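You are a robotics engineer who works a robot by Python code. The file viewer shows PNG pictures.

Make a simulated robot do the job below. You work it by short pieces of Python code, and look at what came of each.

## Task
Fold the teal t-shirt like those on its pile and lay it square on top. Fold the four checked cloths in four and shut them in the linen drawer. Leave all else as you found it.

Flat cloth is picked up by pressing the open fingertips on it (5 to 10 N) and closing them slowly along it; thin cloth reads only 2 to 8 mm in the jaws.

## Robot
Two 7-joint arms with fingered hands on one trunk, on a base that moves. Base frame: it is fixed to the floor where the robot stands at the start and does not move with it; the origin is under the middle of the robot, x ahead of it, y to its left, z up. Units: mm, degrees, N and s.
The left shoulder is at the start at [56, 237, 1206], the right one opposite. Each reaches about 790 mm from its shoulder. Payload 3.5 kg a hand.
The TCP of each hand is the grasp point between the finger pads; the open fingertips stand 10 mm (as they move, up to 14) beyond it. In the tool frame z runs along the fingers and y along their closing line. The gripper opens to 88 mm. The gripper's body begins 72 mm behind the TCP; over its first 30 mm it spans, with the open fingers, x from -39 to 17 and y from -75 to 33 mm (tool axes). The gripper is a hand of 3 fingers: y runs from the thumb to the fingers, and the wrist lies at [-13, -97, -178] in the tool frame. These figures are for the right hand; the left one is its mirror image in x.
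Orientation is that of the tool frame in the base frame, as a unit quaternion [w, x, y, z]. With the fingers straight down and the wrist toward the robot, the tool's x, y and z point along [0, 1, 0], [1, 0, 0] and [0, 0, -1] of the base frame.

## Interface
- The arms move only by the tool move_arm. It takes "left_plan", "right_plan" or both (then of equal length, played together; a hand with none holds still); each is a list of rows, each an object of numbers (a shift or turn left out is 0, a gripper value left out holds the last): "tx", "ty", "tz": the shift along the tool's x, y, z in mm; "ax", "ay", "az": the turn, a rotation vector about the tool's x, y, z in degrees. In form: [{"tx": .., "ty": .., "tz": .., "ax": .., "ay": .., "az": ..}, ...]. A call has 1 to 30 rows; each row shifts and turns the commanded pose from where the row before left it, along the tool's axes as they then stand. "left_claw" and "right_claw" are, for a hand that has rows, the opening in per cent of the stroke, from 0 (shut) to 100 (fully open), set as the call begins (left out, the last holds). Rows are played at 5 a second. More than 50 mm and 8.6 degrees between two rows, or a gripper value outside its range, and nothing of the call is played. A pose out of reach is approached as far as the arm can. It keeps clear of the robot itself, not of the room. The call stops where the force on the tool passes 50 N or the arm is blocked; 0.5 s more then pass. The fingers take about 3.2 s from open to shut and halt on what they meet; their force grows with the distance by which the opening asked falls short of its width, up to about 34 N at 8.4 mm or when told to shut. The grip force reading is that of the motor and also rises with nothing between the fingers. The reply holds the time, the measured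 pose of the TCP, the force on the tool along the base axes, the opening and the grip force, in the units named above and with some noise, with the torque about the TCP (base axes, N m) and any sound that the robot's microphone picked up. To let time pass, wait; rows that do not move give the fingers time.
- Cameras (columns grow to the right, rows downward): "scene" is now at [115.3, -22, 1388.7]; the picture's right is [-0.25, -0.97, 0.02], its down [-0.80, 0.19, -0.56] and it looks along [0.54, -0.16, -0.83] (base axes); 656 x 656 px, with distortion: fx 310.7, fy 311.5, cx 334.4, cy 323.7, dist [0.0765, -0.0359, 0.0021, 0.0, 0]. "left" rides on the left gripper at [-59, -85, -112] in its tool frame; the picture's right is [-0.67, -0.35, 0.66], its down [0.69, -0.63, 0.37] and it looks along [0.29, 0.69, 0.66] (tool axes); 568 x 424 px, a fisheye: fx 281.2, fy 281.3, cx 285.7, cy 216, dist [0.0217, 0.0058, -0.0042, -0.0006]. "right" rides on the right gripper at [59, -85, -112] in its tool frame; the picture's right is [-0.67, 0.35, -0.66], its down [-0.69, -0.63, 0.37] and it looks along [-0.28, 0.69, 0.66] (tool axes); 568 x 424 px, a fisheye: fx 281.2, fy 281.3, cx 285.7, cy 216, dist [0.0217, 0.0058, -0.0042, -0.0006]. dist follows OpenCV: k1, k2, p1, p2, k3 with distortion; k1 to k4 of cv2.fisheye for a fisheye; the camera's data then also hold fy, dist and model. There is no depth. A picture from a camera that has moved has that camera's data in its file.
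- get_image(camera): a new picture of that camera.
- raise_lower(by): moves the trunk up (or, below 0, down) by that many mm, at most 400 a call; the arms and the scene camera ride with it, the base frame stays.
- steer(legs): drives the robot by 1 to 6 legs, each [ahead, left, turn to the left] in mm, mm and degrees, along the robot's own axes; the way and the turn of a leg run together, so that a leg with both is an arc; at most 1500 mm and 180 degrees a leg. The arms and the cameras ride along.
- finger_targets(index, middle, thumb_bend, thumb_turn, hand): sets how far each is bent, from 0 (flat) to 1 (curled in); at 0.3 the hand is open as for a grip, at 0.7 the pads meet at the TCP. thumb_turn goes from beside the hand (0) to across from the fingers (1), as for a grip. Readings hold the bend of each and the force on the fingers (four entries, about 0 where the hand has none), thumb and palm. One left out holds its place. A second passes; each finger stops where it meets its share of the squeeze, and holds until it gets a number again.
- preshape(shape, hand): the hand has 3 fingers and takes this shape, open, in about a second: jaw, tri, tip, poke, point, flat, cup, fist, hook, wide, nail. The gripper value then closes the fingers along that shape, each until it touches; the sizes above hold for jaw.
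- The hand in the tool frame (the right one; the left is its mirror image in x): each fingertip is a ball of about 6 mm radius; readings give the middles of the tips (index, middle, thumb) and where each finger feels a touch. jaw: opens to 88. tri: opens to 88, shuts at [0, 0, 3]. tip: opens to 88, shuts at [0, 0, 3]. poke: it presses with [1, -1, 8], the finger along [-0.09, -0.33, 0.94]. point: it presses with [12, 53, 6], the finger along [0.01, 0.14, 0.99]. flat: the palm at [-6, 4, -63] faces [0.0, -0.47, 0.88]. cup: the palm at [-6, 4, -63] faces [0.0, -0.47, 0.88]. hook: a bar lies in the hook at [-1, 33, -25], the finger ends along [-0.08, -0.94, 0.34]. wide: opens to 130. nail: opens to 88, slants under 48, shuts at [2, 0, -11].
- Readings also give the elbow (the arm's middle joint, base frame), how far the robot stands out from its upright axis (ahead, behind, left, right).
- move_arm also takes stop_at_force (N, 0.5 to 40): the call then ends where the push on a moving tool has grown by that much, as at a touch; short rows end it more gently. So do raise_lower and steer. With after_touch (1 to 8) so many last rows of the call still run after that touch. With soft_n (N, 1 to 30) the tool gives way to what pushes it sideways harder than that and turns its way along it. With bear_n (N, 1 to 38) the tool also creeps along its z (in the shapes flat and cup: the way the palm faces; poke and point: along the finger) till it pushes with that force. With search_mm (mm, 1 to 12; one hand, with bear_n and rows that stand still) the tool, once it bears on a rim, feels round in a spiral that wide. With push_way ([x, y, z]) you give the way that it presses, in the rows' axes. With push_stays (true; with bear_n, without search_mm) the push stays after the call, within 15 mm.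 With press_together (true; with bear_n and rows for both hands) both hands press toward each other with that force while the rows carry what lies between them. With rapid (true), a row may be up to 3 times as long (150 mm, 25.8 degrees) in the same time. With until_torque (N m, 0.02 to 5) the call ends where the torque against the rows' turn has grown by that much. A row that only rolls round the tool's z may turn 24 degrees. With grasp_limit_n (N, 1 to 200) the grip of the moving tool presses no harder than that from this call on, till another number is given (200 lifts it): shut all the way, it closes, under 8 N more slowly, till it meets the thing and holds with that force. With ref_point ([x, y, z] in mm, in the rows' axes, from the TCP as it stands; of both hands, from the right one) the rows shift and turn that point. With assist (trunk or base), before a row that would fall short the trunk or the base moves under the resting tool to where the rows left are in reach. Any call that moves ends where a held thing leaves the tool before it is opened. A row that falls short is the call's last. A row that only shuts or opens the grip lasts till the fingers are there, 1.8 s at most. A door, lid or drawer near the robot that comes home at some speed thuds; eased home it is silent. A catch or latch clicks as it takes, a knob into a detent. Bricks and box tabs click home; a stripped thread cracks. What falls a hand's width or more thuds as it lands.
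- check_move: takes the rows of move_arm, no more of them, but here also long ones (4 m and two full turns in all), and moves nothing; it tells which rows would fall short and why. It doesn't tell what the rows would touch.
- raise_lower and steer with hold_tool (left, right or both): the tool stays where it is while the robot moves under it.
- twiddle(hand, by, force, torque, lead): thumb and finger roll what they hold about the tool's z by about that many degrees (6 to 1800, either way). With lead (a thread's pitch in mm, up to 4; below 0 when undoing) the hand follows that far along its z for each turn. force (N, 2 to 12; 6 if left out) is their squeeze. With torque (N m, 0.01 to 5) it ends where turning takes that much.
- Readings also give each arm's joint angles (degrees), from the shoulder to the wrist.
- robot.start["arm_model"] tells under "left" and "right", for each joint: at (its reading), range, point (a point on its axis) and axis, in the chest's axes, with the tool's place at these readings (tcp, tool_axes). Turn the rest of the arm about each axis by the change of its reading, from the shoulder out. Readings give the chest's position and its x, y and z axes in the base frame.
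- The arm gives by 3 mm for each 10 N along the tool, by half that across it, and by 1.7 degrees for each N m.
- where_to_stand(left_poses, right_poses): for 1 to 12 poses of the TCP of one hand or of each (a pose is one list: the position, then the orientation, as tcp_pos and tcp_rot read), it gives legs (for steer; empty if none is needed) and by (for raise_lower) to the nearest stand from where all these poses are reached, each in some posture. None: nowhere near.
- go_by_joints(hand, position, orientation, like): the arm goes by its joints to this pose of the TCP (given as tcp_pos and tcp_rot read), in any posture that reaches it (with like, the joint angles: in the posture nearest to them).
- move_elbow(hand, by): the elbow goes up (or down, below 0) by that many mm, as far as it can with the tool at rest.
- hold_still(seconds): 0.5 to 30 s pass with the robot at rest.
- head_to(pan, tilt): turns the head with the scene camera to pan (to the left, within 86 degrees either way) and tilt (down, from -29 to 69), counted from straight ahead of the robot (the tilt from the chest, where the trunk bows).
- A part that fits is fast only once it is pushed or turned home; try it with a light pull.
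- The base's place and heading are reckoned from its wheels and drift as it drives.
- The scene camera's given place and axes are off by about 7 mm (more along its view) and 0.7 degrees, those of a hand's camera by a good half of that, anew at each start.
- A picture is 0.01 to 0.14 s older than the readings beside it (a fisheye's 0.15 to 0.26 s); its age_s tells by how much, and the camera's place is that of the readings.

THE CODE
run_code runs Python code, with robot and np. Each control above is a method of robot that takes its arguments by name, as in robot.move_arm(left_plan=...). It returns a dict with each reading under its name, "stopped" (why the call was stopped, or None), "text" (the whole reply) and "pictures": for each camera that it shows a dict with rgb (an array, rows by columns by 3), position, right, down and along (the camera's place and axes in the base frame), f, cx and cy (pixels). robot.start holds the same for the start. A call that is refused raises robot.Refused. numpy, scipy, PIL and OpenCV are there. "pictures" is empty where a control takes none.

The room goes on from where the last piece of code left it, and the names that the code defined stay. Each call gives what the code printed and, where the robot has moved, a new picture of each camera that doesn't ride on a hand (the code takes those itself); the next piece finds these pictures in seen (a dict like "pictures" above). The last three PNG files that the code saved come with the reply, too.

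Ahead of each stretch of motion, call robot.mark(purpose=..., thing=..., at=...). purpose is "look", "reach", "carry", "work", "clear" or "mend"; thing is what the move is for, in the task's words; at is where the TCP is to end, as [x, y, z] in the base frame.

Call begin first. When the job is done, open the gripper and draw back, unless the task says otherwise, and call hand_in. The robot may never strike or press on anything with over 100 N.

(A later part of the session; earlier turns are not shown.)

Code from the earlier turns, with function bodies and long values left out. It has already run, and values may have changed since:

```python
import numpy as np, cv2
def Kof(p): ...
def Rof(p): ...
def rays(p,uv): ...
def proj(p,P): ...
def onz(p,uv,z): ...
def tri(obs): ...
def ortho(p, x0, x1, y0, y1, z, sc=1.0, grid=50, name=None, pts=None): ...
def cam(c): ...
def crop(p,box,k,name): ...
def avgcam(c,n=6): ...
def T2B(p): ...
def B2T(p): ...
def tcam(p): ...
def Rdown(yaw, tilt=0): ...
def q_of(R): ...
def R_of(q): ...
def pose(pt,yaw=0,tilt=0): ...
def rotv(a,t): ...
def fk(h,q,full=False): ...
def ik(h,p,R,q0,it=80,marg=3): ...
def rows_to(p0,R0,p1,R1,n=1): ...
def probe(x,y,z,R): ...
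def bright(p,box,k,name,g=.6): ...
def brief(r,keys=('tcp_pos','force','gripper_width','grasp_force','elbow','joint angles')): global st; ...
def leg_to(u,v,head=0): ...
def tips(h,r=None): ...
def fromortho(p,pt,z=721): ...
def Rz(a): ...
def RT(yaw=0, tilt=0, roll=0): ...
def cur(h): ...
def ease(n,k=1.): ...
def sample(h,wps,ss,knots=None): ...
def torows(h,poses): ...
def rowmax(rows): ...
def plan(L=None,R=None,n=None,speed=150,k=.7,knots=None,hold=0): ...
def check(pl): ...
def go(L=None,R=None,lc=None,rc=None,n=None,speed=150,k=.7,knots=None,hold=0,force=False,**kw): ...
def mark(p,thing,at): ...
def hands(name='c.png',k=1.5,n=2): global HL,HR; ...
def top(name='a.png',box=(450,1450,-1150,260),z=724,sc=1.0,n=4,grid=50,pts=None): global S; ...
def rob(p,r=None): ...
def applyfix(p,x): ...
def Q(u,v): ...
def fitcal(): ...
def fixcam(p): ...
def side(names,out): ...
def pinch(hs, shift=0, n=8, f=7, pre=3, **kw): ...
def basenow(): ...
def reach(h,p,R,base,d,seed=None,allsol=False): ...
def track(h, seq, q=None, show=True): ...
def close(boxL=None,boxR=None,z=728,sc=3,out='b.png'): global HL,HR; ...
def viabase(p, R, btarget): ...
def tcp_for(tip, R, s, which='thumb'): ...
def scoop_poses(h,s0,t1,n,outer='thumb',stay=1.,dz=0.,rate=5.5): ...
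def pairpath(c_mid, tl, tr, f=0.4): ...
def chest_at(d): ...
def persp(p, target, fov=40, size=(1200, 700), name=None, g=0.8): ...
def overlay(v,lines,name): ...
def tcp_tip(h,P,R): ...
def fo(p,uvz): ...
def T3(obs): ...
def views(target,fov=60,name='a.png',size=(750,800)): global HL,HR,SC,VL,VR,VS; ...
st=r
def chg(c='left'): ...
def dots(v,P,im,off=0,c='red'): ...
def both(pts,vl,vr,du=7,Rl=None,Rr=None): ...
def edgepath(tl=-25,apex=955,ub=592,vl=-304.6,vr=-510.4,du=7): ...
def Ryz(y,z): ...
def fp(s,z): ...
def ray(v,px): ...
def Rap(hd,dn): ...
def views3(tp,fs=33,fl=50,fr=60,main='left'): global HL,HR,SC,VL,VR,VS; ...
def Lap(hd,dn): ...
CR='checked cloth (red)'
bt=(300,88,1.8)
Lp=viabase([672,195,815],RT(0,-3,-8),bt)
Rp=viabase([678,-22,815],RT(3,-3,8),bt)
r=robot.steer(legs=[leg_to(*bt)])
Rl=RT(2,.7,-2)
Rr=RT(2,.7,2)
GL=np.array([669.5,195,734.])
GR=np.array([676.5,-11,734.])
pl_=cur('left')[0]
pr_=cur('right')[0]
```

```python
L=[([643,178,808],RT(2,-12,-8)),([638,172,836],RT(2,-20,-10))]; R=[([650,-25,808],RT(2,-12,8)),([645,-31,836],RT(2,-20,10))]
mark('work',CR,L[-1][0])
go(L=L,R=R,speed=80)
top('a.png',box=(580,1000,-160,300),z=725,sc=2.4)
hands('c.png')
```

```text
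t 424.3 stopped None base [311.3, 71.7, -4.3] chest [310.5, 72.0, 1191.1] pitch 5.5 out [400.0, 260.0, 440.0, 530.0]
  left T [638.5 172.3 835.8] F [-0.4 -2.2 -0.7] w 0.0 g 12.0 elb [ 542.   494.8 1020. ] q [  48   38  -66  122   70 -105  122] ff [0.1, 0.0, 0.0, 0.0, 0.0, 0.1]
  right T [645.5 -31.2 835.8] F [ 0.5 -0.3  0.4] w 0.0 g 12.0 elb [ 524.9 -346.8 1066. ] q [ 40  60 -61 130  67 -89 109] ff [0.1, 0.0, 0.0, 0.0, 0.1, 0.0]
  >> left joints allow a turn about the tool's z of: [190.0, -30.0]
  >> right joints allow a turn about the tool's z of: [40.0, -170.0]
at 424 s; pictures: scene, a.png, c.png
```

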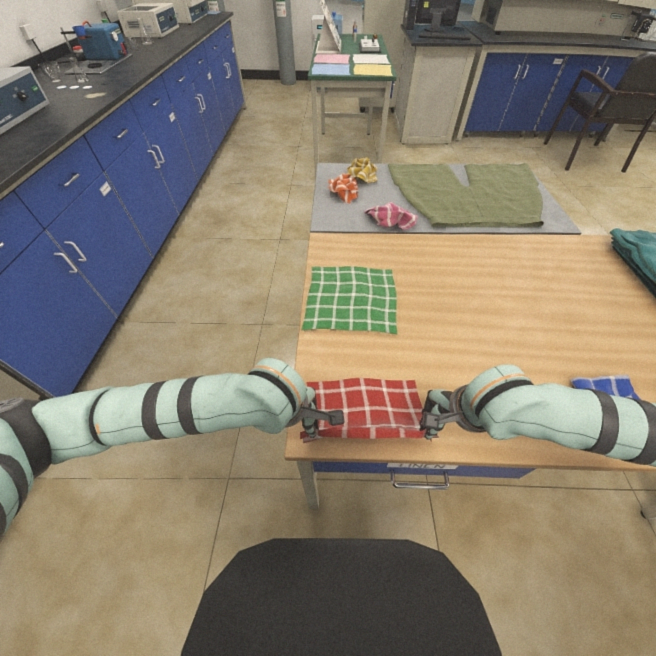

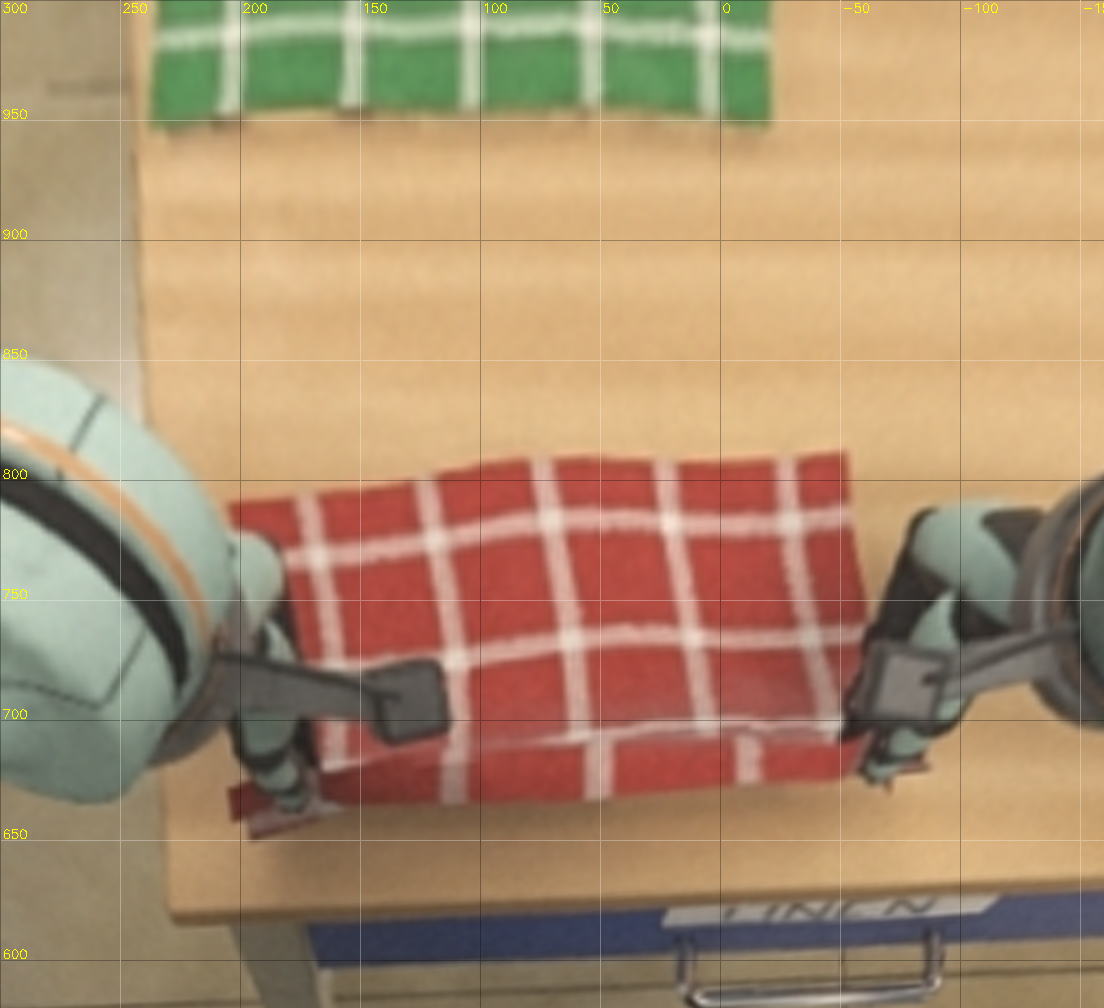

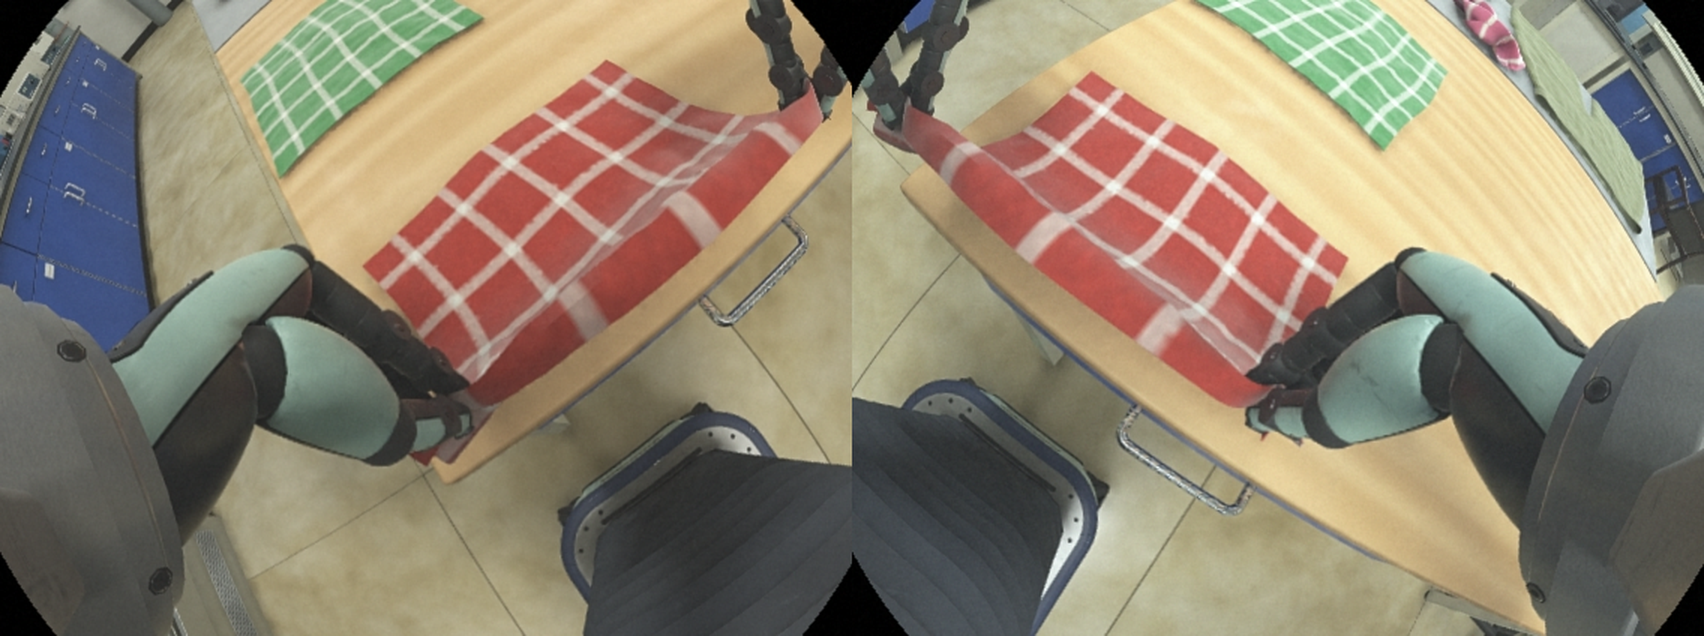

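```python
L=[([680,169,826],RT(4,-27,-10)),([730,172.5,796],RT(5,-36,-10)),([762,175.5,753],RT(5,-46,-10))]
R=[([692,-34,826],RT(4,-27,10)),([745,-30.5,796],RT(5,-36,10)),([778,-27,753],RT(5,-46,10))]
mark('work',CR,L[-1][0])
go(L=L,R=R,speed=95,knots=[0,.3,.67,1])
top('a.png',box=(600,900,-130,270),z=728,sc=3)
hands('c.png')
```

```text
t 427.2 stopped None base [311.3, 71.7, -4.3] chest [311.5, 72.0, 1191.1] pitch 5.6 out [590.0, 260.0, 340.0, 410.0]
  left T [761.5 175.7 753.9] F [-2.  -3.   0.6] w 0.0 g 12.0 elb [ 588.6  387.8 1024. ] q [ 58  18 -58  56  95 -93  78] ff [0.0, 0.0, 0.0, 0.1, 0.0, 0.0]
  right T [777.1 -26.4 752.6] F [ 0.2 -0.1  1. ] w 0.0 g 11.8 elb [ 609.9 -212.2 1043. ] q [ 56  33 -63  60 103 -90  64] ff [0.0, 0.0, 0.1, 0.1, 0.0, 0.0]
  >> left joints allow a turn about the tool's z of: [60.0, -40.0]
  >> right joints allow a turn about the tool's z of: [60.0, -50.0]
at 427 s; pictures: scene, a.png, c.png
```

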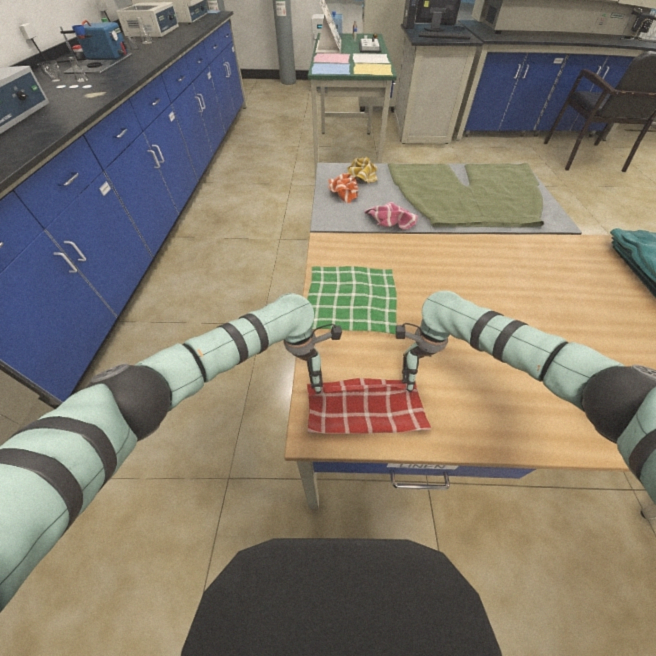

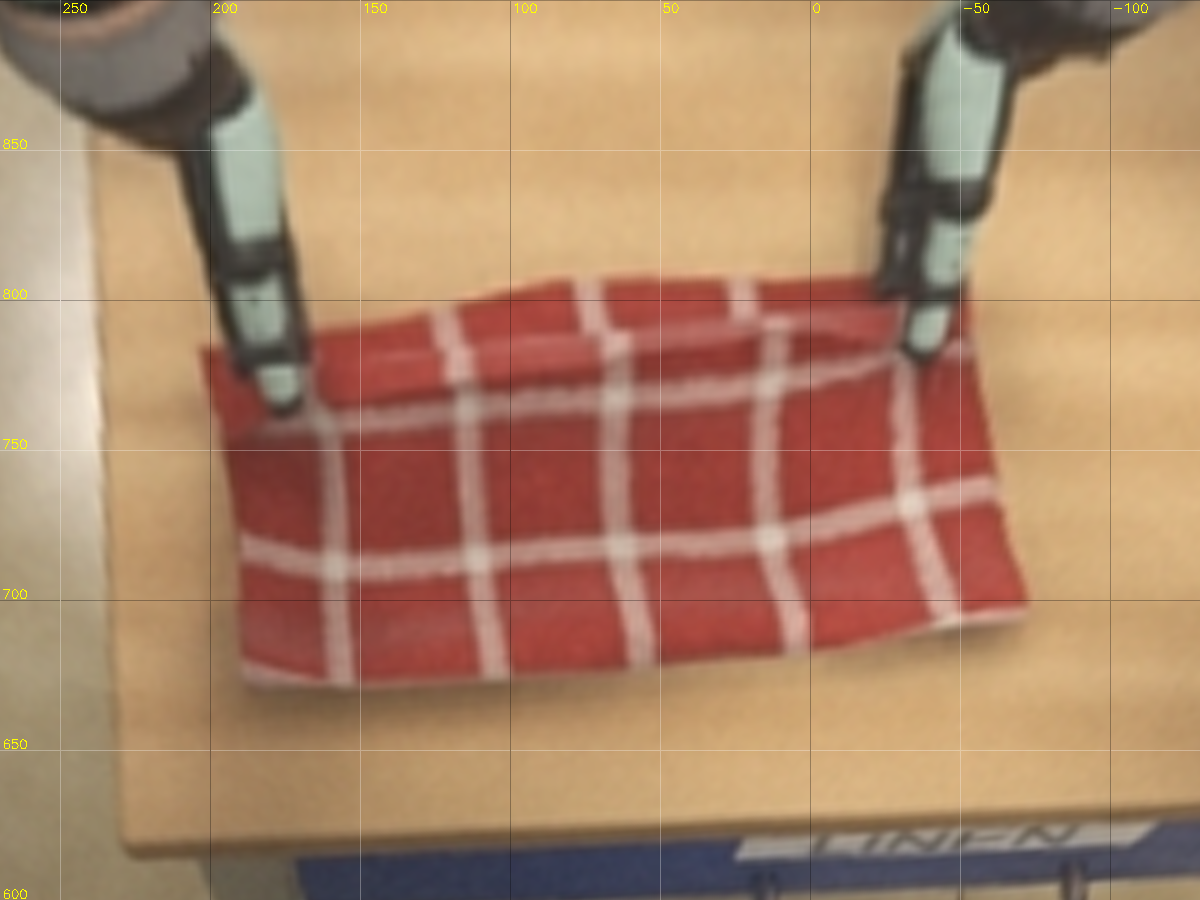

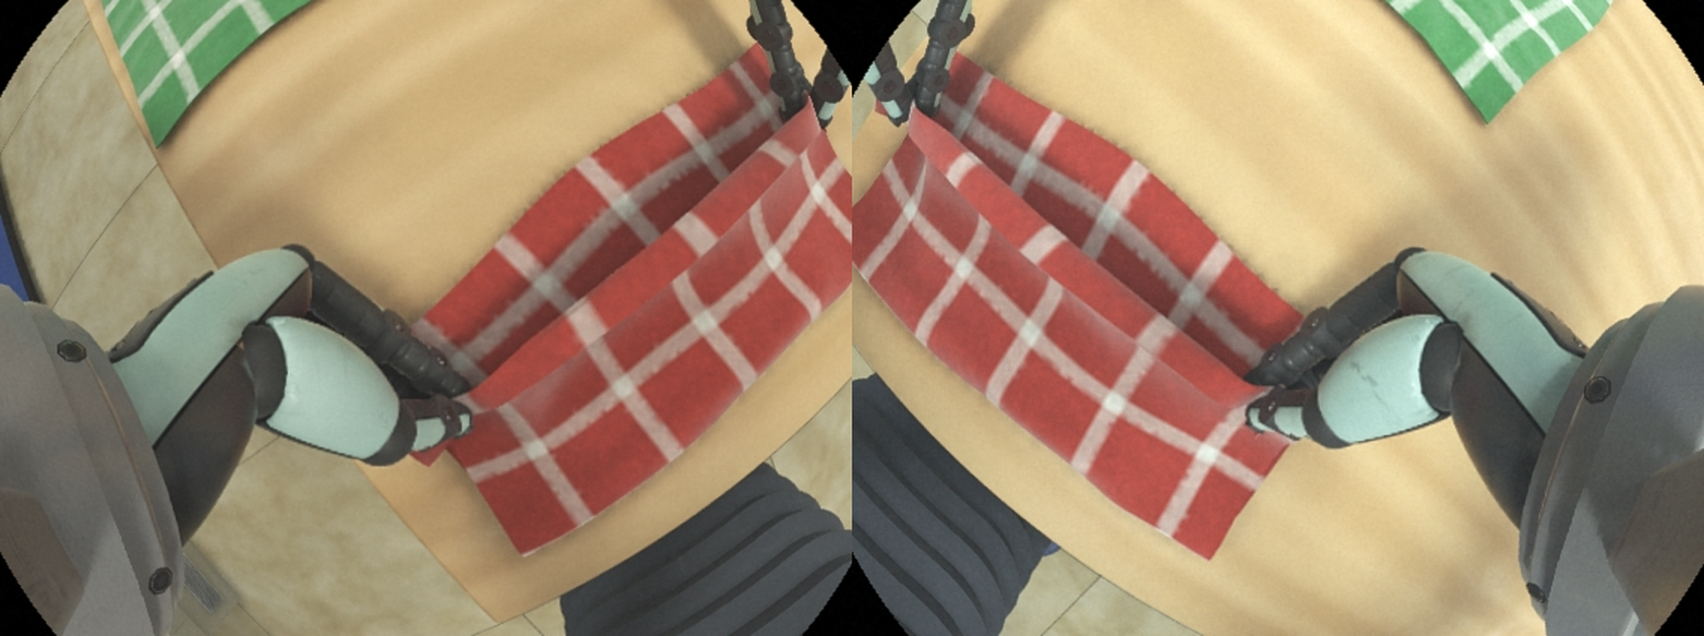

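```python
eu=np.array([.996,.087,0])
pl_=np.array([761,181.5,0]); pr_=np.array([777,-20.5,0])
go(L=[(pl_+[0,0,749],RT(5,-50,-10))],R=[(pr_+[0,0,749],RT(5,-50,10))],n=3)
pts=[(1,749,-42),(12,745,-22),(48,743,-6),(70,768,-2)]
L=[(pl_+eu*s+[0,-dv,z],RT(5,t,-8)) for (s,z,t),dv in zip(pts,(0,1,6,6))]; R=[(pr_+eu*s+[0,dv,z],RT(5,t,8)) for (s,z,t),dv in zip(pts,(0,1,6,6))]
mark('clear',CR,L[-1][0])
go(L=L,R=R,lc=28,rc=28,n=13,k=.3,knots=[0,.25,.5,.8,1])
top('a.png',box=(600,900,-130,270),z=728,sc=3)
hands('c.png')
```

```text
t 428.1 stopped None base [311.3, 71.7, -4.3] chest [311.8, 72.1, 1191.1] pitch 5.6 out [600.0, 260.0, 320.0, 390.0]
  left T [761.4 181.2 748.7] F [-1.7 -3.2  0.4] w 0.0 g 11.9 elb [ 591.2  374.9 1025. ] q [ 58  16 -57  48  98 -95  74] ff [0.0, 0.0, 0.0, 0.0, 0.0, 0.0]
  right T [777.2 -20.6 748.3] F [ 1.6 -0.3  1.2] w 0.0 g 12.3 elb [ 615.6 -193.4 1041. ] q [ 58  29 -62  53 106 -93  62] ff [0.0, 0.0, 0.1, 0.0, 0.1, 0.0]
  >> left joints allow a turn about the tool's z of: [50.0, -30.0]
  >> right joints allow a turn about the tool's z of: [50.0, -40.0]
t 431.1 stopped None base [311.3, 71.7, -4.3] chest [311.0, 72.2, 1191.2] pitch 5.6 out [600.0, 260.0, 380.0, 460.0]
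  left T [830.4 181.3 768.7] F [-0.3 -0.6 -0.5] w 24.0 g 0.1 elb [ 565.5  435.2 1011. ] q [ 52  26 -65  81  41 -72  96] ff [0.1, 0.0, 0.0, 0.1, 0.0, 0.0]
  right T [846.3  -8.5 768.9] F [ 1.4 -1.3 -0.2] w 25.9 g 0.1 elb [ 572.7 -261.2 1024.1] q [ 47  40 -60  86  46 -60  80] ff [0.0, 0.0, 0.0, 0.0, 0.0, 0.0]
  >> left joints allow a turn about the tool's z of: [40.0, -90.0]
  >> right joints allow a turn about the tool's z of: [110.0, -30.0]
at 431 s; pictures: scene, a.png, c.png
```

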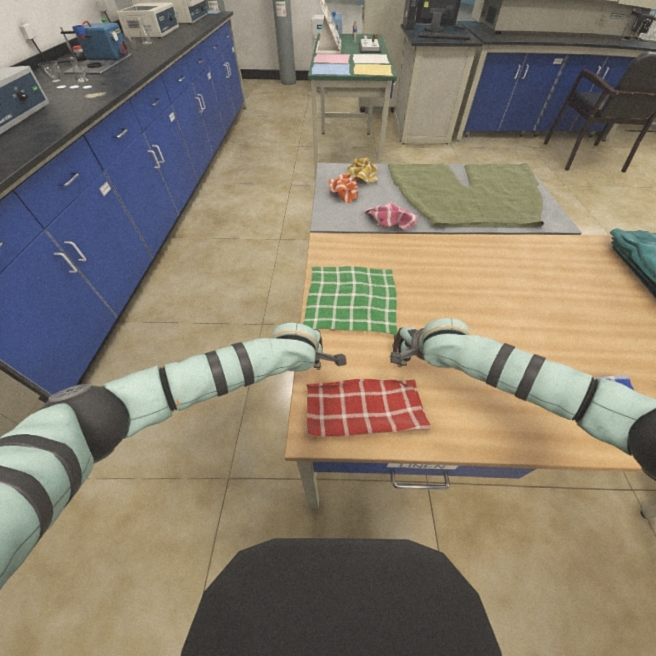

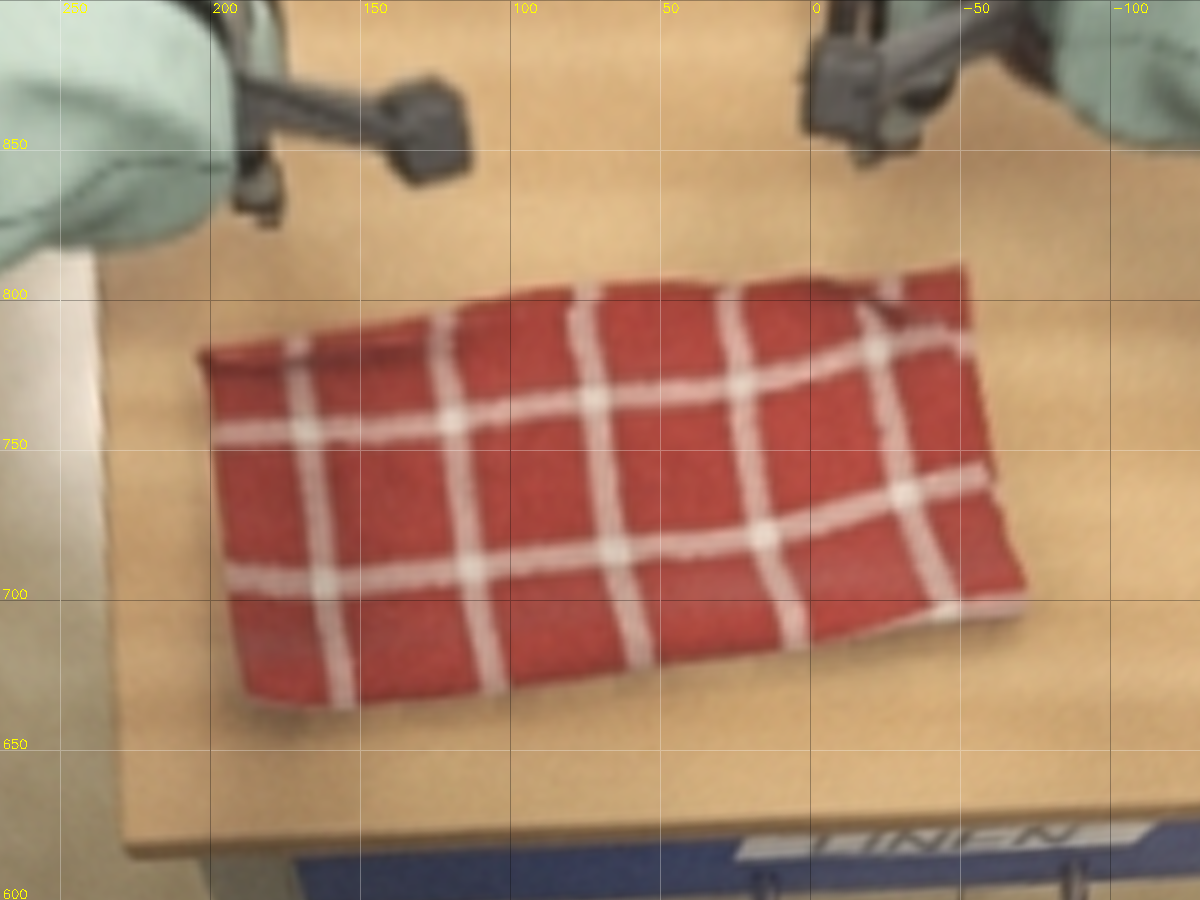

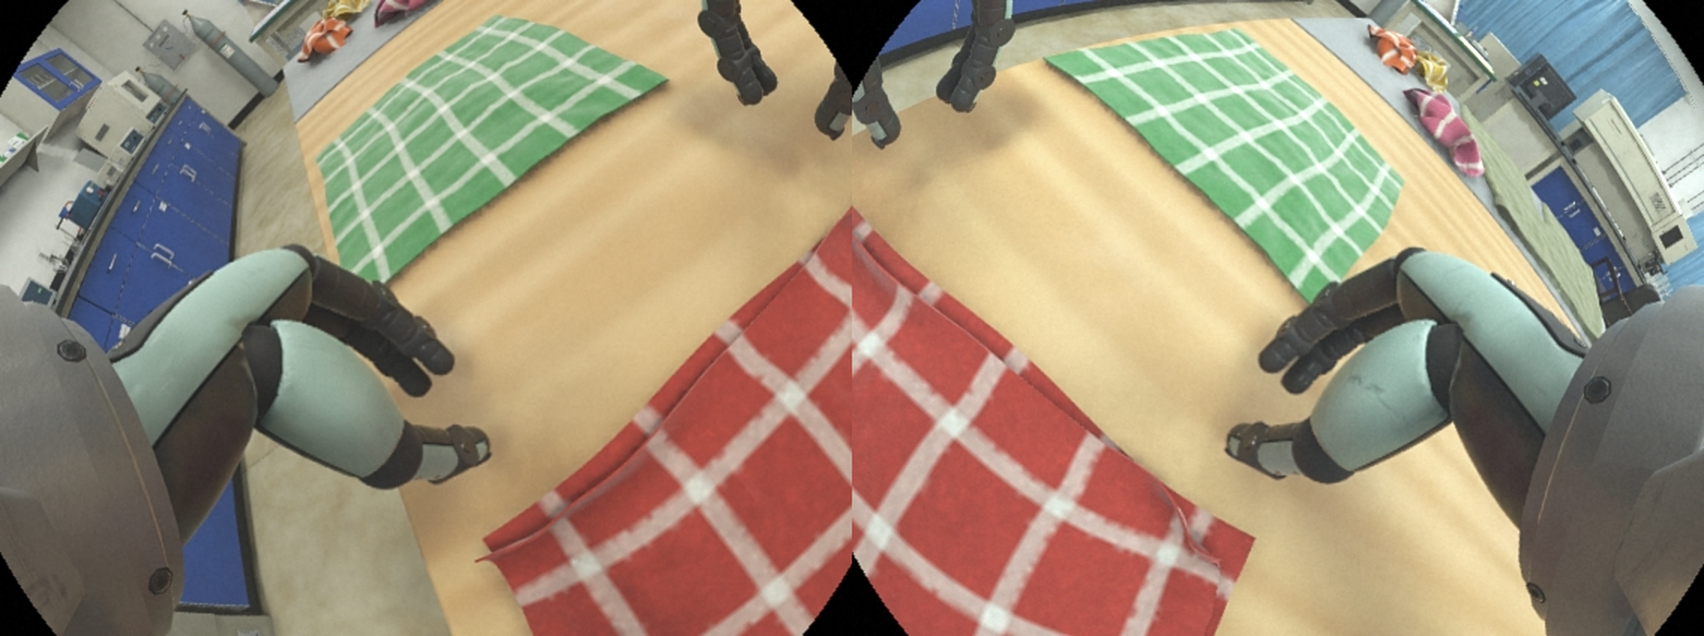

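```python
yw=96; e=np.array([np.cos(np.radians(yw)),np.sin(np.radians(yw)),0]); Rr=RT(yw,.3,-1)
Em=np.array([752,-61.5,0]); G=Em+e*(24.5-7.5)+[0,0,734.5]; print(G)
Rw=[([810,-35,795],RT(42,0,3)),(G+[3,0,32],RT(yw-4,.3,-1)),(G,Rr)]
Lw=[([835,230,795],RT(3,-2,-8)),([830,330,815],RT(0,0,-10)),([820,400,820],RT(0,0,-12))]
mark('reach',CR,G)
go(L=Lw,R=Rw,rc=42,lc=42,n=15)
print(B2T(tips('right')))
close(boxR=(670,840,-120,50),z=727,sc=4)
```

```text
[750.2 -44.6 734.5]
t 436.1 stopped None base [311.3, 71.7, -4.3] chest [311.0, 72.9, 1190.7] pitch 5.6 out [590.0, 260.0, 540.0, 480.0]
  left T [819.7 399.8 820. ] F [-0.5 -1.4 -0.9] w 36.5 g 0.0 elb [ 489.6  592.1 1089. ] q [ 45  63 -59  95  58 -44  67] ff [0.1, 0.1, 0.0, 0.0, 0.0, 0.0]
  right T [750.8 -44.5 734. ] F [ 2.2 -1.4  0. ] w 36.7 g 0.0 elb [ 566.  -296.3 1049. ] q [ 48  49 -70  78 121 -53 -62] ff [0.1, 0.1, 0.0, 0.0, 0.0, 0.0]
  >> left joints allow a turn about the tool's z of: [10.0, -90.0]
  >> right joints allow a turn about the tool's z of: [30.0, -200.0]
[[743.8 -21.1 730.6]
 [757.6 -19.  731.8]
 [753.6 -69.3 731. ]]
at 436 s; pictures: scene, b.png
```

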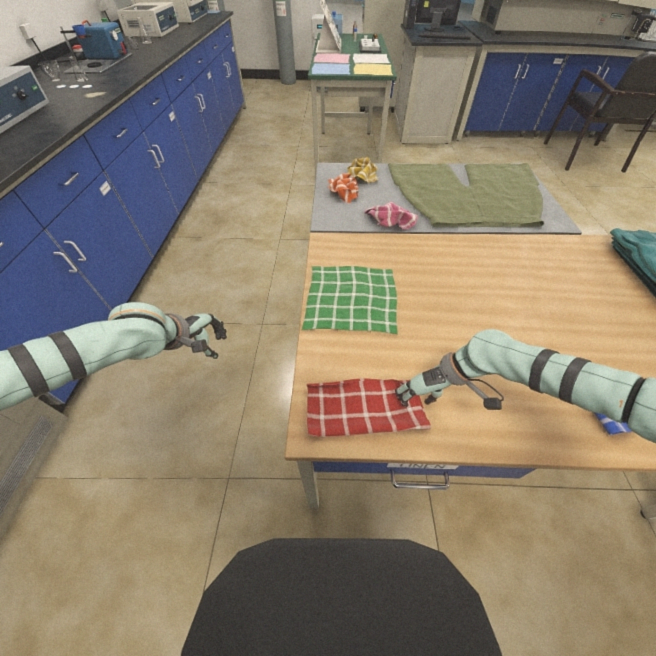

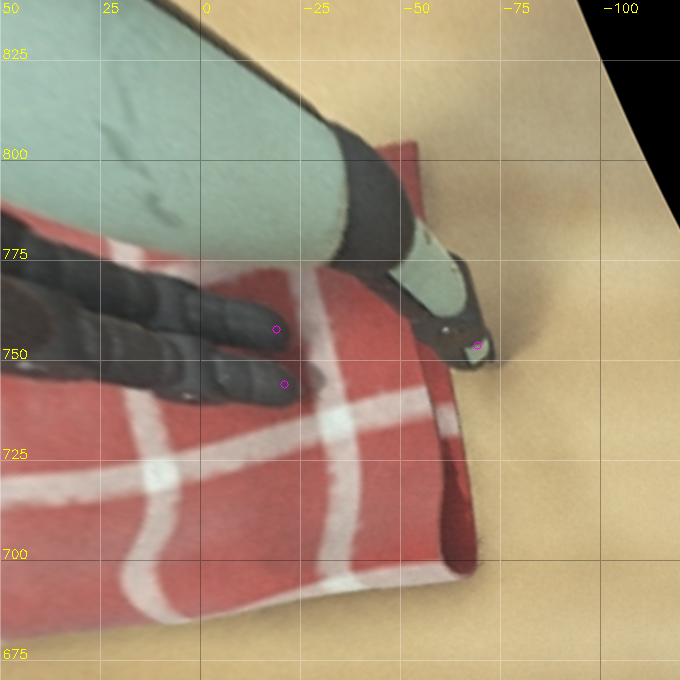

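```python
mark('work',CR,G)
pinch(['right'],shift=-17,n=8,f=9,pre=4,grasp_limit_n=13)
p0=cur('right')[0]
go(R=[(p0+e*3+[0,0,18],RT(yw,-1,-3)),(p0+e*22+[0,0,52],RT(yw,-5,-5))],speed=90)
HR=avgcam('right',3); HL=avgcam('left',3)
tp=cur('right')[0]+[0,0,-15]
VR=persp(HR,tp,70,(800,700),'r.png',1); VL=persp(HL,tp,18,(800,700),'l.png',1); side(['l.png','r.png'],'b.png')
top('a.png',box=(600,900,-150,250),z=728,sc=2.5)
```

```text
t 437.2 stopped None base [311.3, 71.7, -4.3] chest [309.9, 73.1, 1190.8] pitch 5.5 out [590.0, 260.0, 540.0, 480.0]
  left T [819.3 399.8 820. ] F [-0.1 -1.5 -0.5] w 36.5 g 0.0 elb [ 490.6  592.2 1089. ] q [ 45  63 -59  94  58 -44  66] ff [0.0, 0.0, 0.1, 0.0, 0.0, 0.1]
  right T [750.7 -43.5 730.3] F [ 0.9 -2.3  8.9] w 36.2 g 0.0 elb [ 565.7 -294.3 1046. ] q [ 48  48 -69  77 121 -54 -64] ff [0.0, 0.0, 0.1, 0.0, 0.0, 0.1]
  >> left_mean force: [-0.52, -1.35, -0.68]
  >> right_mean force: [1.34, -2.1, 5.01]
  >> right joints allow a turn about the tool's z of: [30.0, -200.0]
t 439.5 stopped None base [311.3, 71.7, -4.3] chest [310.3, 73.5, 1190.6] pitch 5.6 out [590.0, 260.0, 540.0, 490.0]
  left T [819.4 400.1 820. ] F [-0.3 -1.  -0.2] w 36.5 g 0.0 elb [ 490.6  592.2 1089. ] q [ 45  63 -59  95  58 -44  67] ff [0.1, 0.1, 0.0, 0.1, 0.1, 0.1]
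  right T [753.1 -58.9 730.6] F [1.7 0.8 7.1] w 0.5 g 12.7 elb [ 561.4 -299.9 1047. ] q [ 47  49 -68  76 123 -55 -66] ff [0.0, 0.0, 0.0, 0.1, 0.1, 0.0]
  >> right joints allow a turn about the tool's z of: [30.0, -190.0]
t 441.0 stopped None base [311.3, 71.7, -4.3] chest [311.1, 72.9, 1190.7] pitch 5.6 out [590.0, 260.0, 540.0, 500.0]
  left T [819.8 399.8 820.1] F [-0.1 -0.4  0.1] w 36.5 g 0.0 elb [ 489.6  592.1 1089. ] q [ 45  63 -59  95  58 -44  67] ff [0.1, 0.0, 0.0, 0.0, 0.0, 0.1]
  right T [750.1 -38.5 779.7] F [ 1.6 -1.2 -1.3] w 0.0 g 13.0 elb [ 575.9 -311.2 1085. ] q [ 54  55 -73  92 109 -52 -46] ff [0.1, 0.2, 0.1, 0.0, 0.1, 0.0]
  >> right joints allow a turn about the tool's z of: [170.0, -210.0]
at 441 s; pictures: scene, b.png, a.png
```

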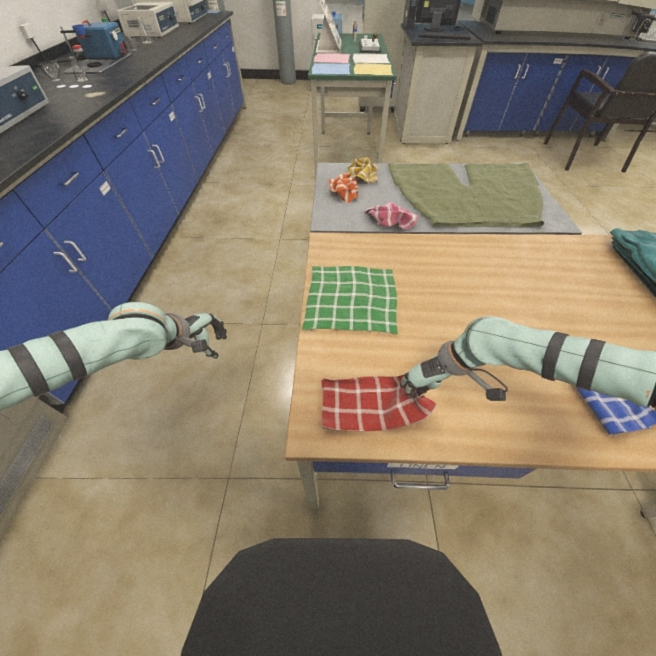

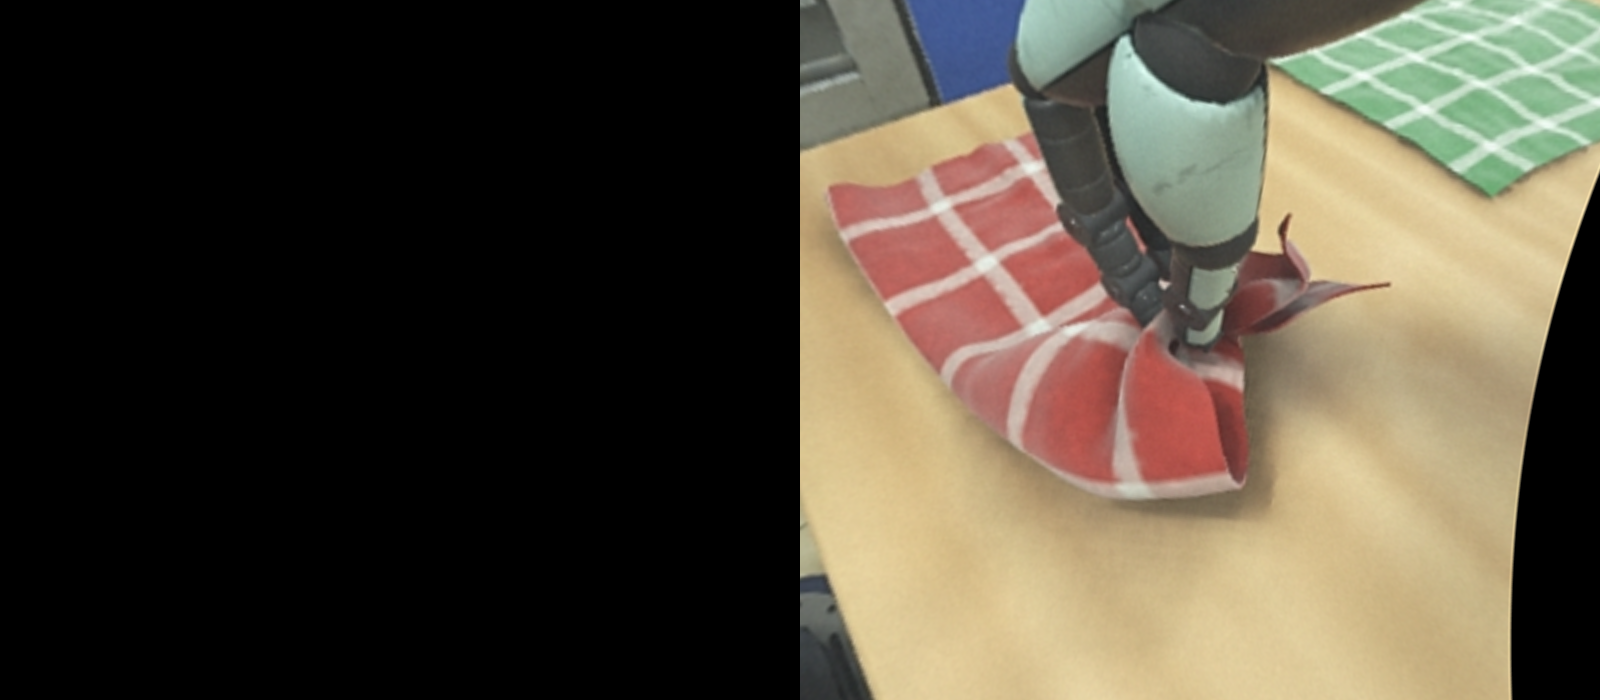

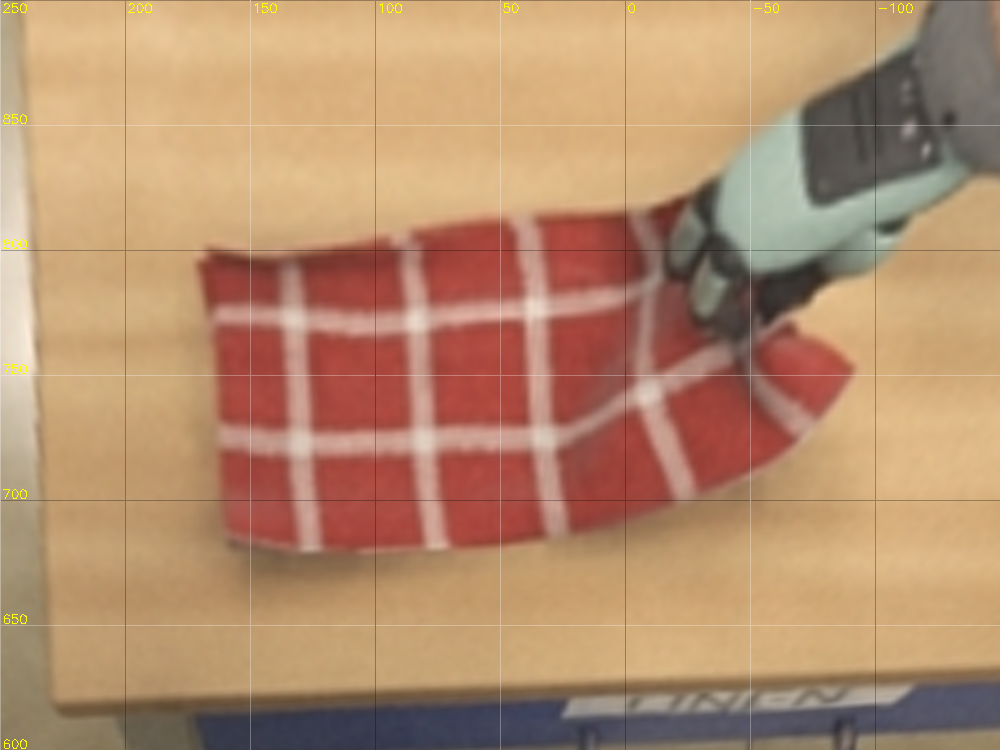

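```python
yw=94; e=np.array([np.cos(np.radians(yw)),np.sin(np.radians(yw)),0]); M=np.array([751.5,34,0])
Rw=[(fp(-38,814),RT(yw+1,-12,-5)),(fp(6,822),RT(yw,-21,-5)),(fp(58,800),RT(yw,-32,-5)),(fp(102,752),RT(yw,-45,-5))]
print(check(plan(None,Rw,speed=100)))
mark('work',CR,Rw[-1][0])
go(R=Rw,speed=100)
top('a.png',box=(620,900,-60,260),z=730,sc=3.0)
HR=avgcam('right',3); tp=cur('right')[0]+[-10,-15,-10]
VR=persp(HR,tp,65,(900,800),'b.png',1)
```

```text
(True, 'every row is in reach')
t 444.2 stopped None base [311.3, 71.7, -4.3] chest [311.2, 74.4, 1191.0] pitch 5.6 out [590.0, 260.0, 540.0, 310.0]
  left T [819.6 400.5 819.8] F [-0.4 -1.1  0.5] w 36.5 g 0.1 elb [ 489.6  592.1 1089. ] q [ 45  63 -59  95  58 -44  67] ff [0.0, 0.1, 0.1, 0.1, 0.1, 0.0]
  right T [744.5 135.1 751.7] F [-0.2 -1.2  0. ] w 0.0 g 13.1 elb [ 634.3  -43.9 1082. ] q [ 77   5 -95  57  97 -82   2] ff [0.0, 0.0, 0.1, 0.0, 0.0, 0.0]
  >> right joints allow a turn about the tool's z of: [100.0, -20.0]
at 444 s; pictures: scene, a.png, b.png
```

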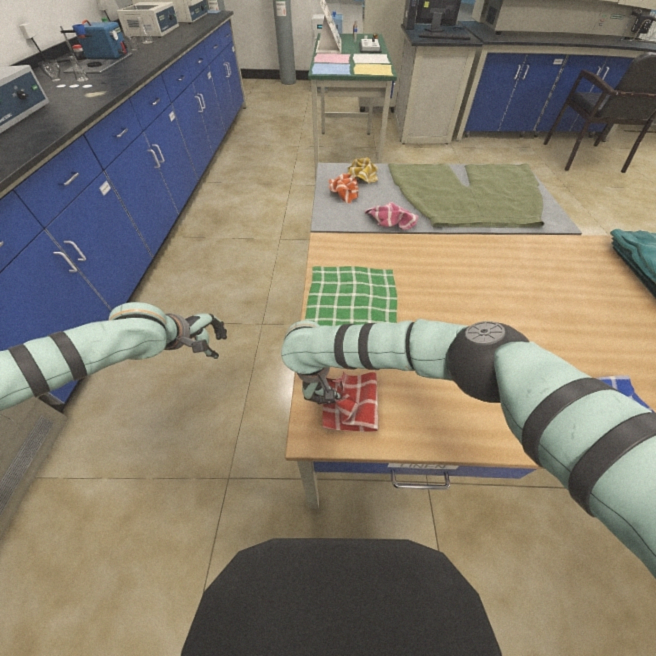

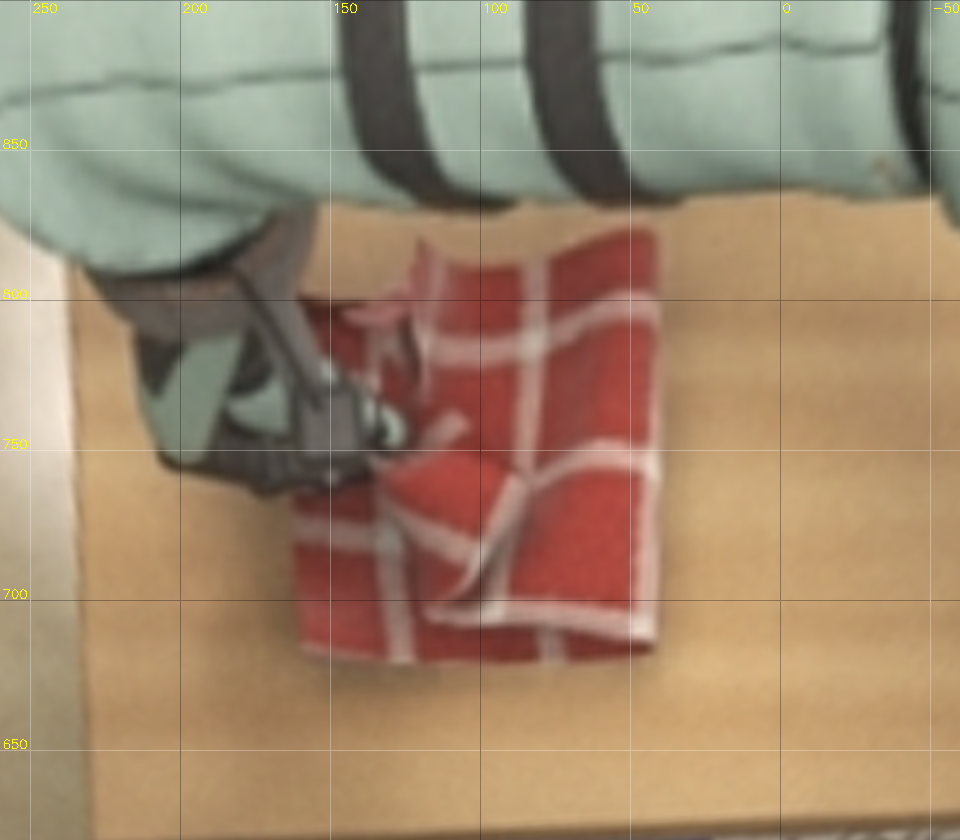

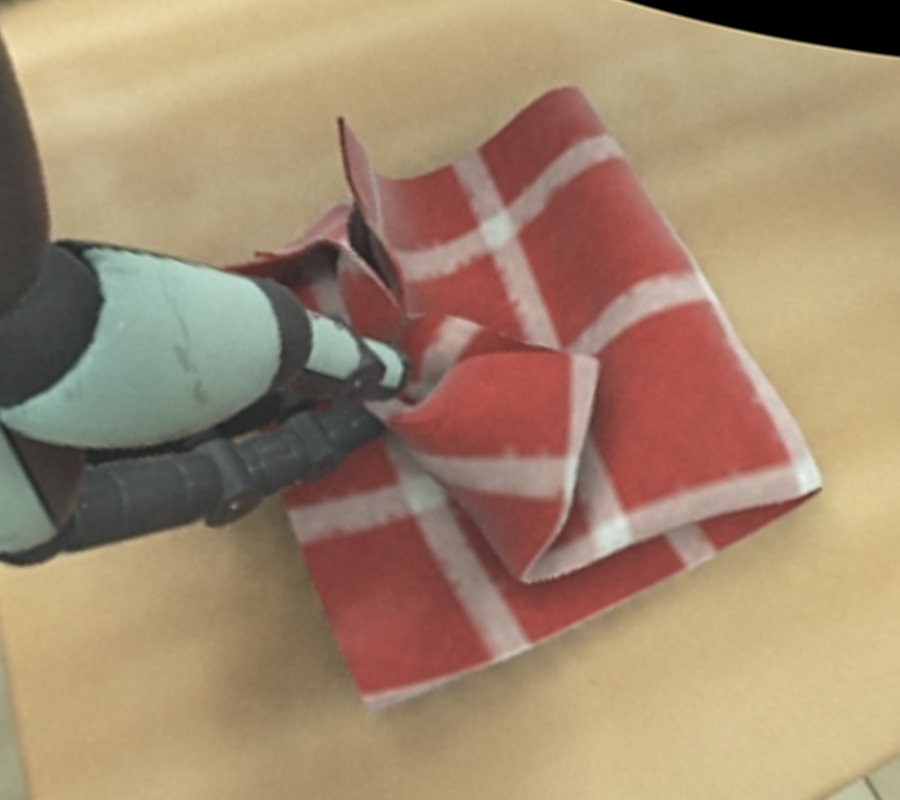

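```python
Rw=[(fp(105,750)+[-6,0,0],RT(yw-8,-54,-8))]
print(check(plan(None,Rw,n=4)))
go(R=Rw,n=4)
mark('clear',CR,Rw[-1][0])
go(R=[(fp(107,753)+[-6,0,0],RT(yw-8,-42,-8))],rc=30,n=5,k=.3)
HR=avgcam('right',3); tp=cur('right')[0]+[-10,-15,-10]
VR=persp(HR,tp,65,(900,800),'b.png',1)
top('a.png',box=(620,900,-60,260),z=730,sc=3.0)
```

```text
(True, 'every row is in reach')
t 445.5 stopped None base [311.3, 71.7, -4.3] chest [311.1, 74.4, 1191.1] pitch 5.6 out [590.0, 260.0, 540.0, 310.0]
  left T [819.7 400.3 819.8] F [-0.3 -1.3  0.5] w 36.5 g 0.1 elb [ 489.6  592.1 1089. ] q [ 45  63 -59  95  58 -44  67] ff [0.0, 0.0, 0.1, 0.0, 0.0, 0.1]
  right T [737.7 139.6 750.4] F [-0.2 -2.8  0.4] w 0.0 g 12.8 elb [ 609.5    1.3 1069. ] q [ 76  -5 -94  42  98 -92   8] ff [0.0, 0.0, 0.0, 0.0, 0.0, 0.1]
  >> right joints allow a turn about the tool's z of: [70.0, -10.0]
t 447.0 stopped None base [311.3, 71.7, -4.3] chest [311.2, 74.3, 1191.1] pitch 5.6 out [590.0, 260.0, 540.0, 300.0]
  left T [819.7 400.5 819.7] F [-0.3 -1.1  0.4] w 36.5 g 0.1 elb [ 489.6  592.1 1089. ] q [ 45  63 -59  95  58 -44  67] ff [0.0, 0.0, 0.0, 0.0, 0.0, 0.1]
  right T [738.3 140.6 753.2] F [-0.2 -3.2 -0.5] w 24.2 g 0.0 elb [ 635.8  -55.8 1078. ] q [ 75   7 -92  61  92 -82  11] ff [0.0, 0.0, 0.0, 0.1, 0.0, 0.0]
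  >> right joints allow a turn about the tool's z of: [100.0, -30.0]
at 447 s; pictures: scene, b.png, a.png
```

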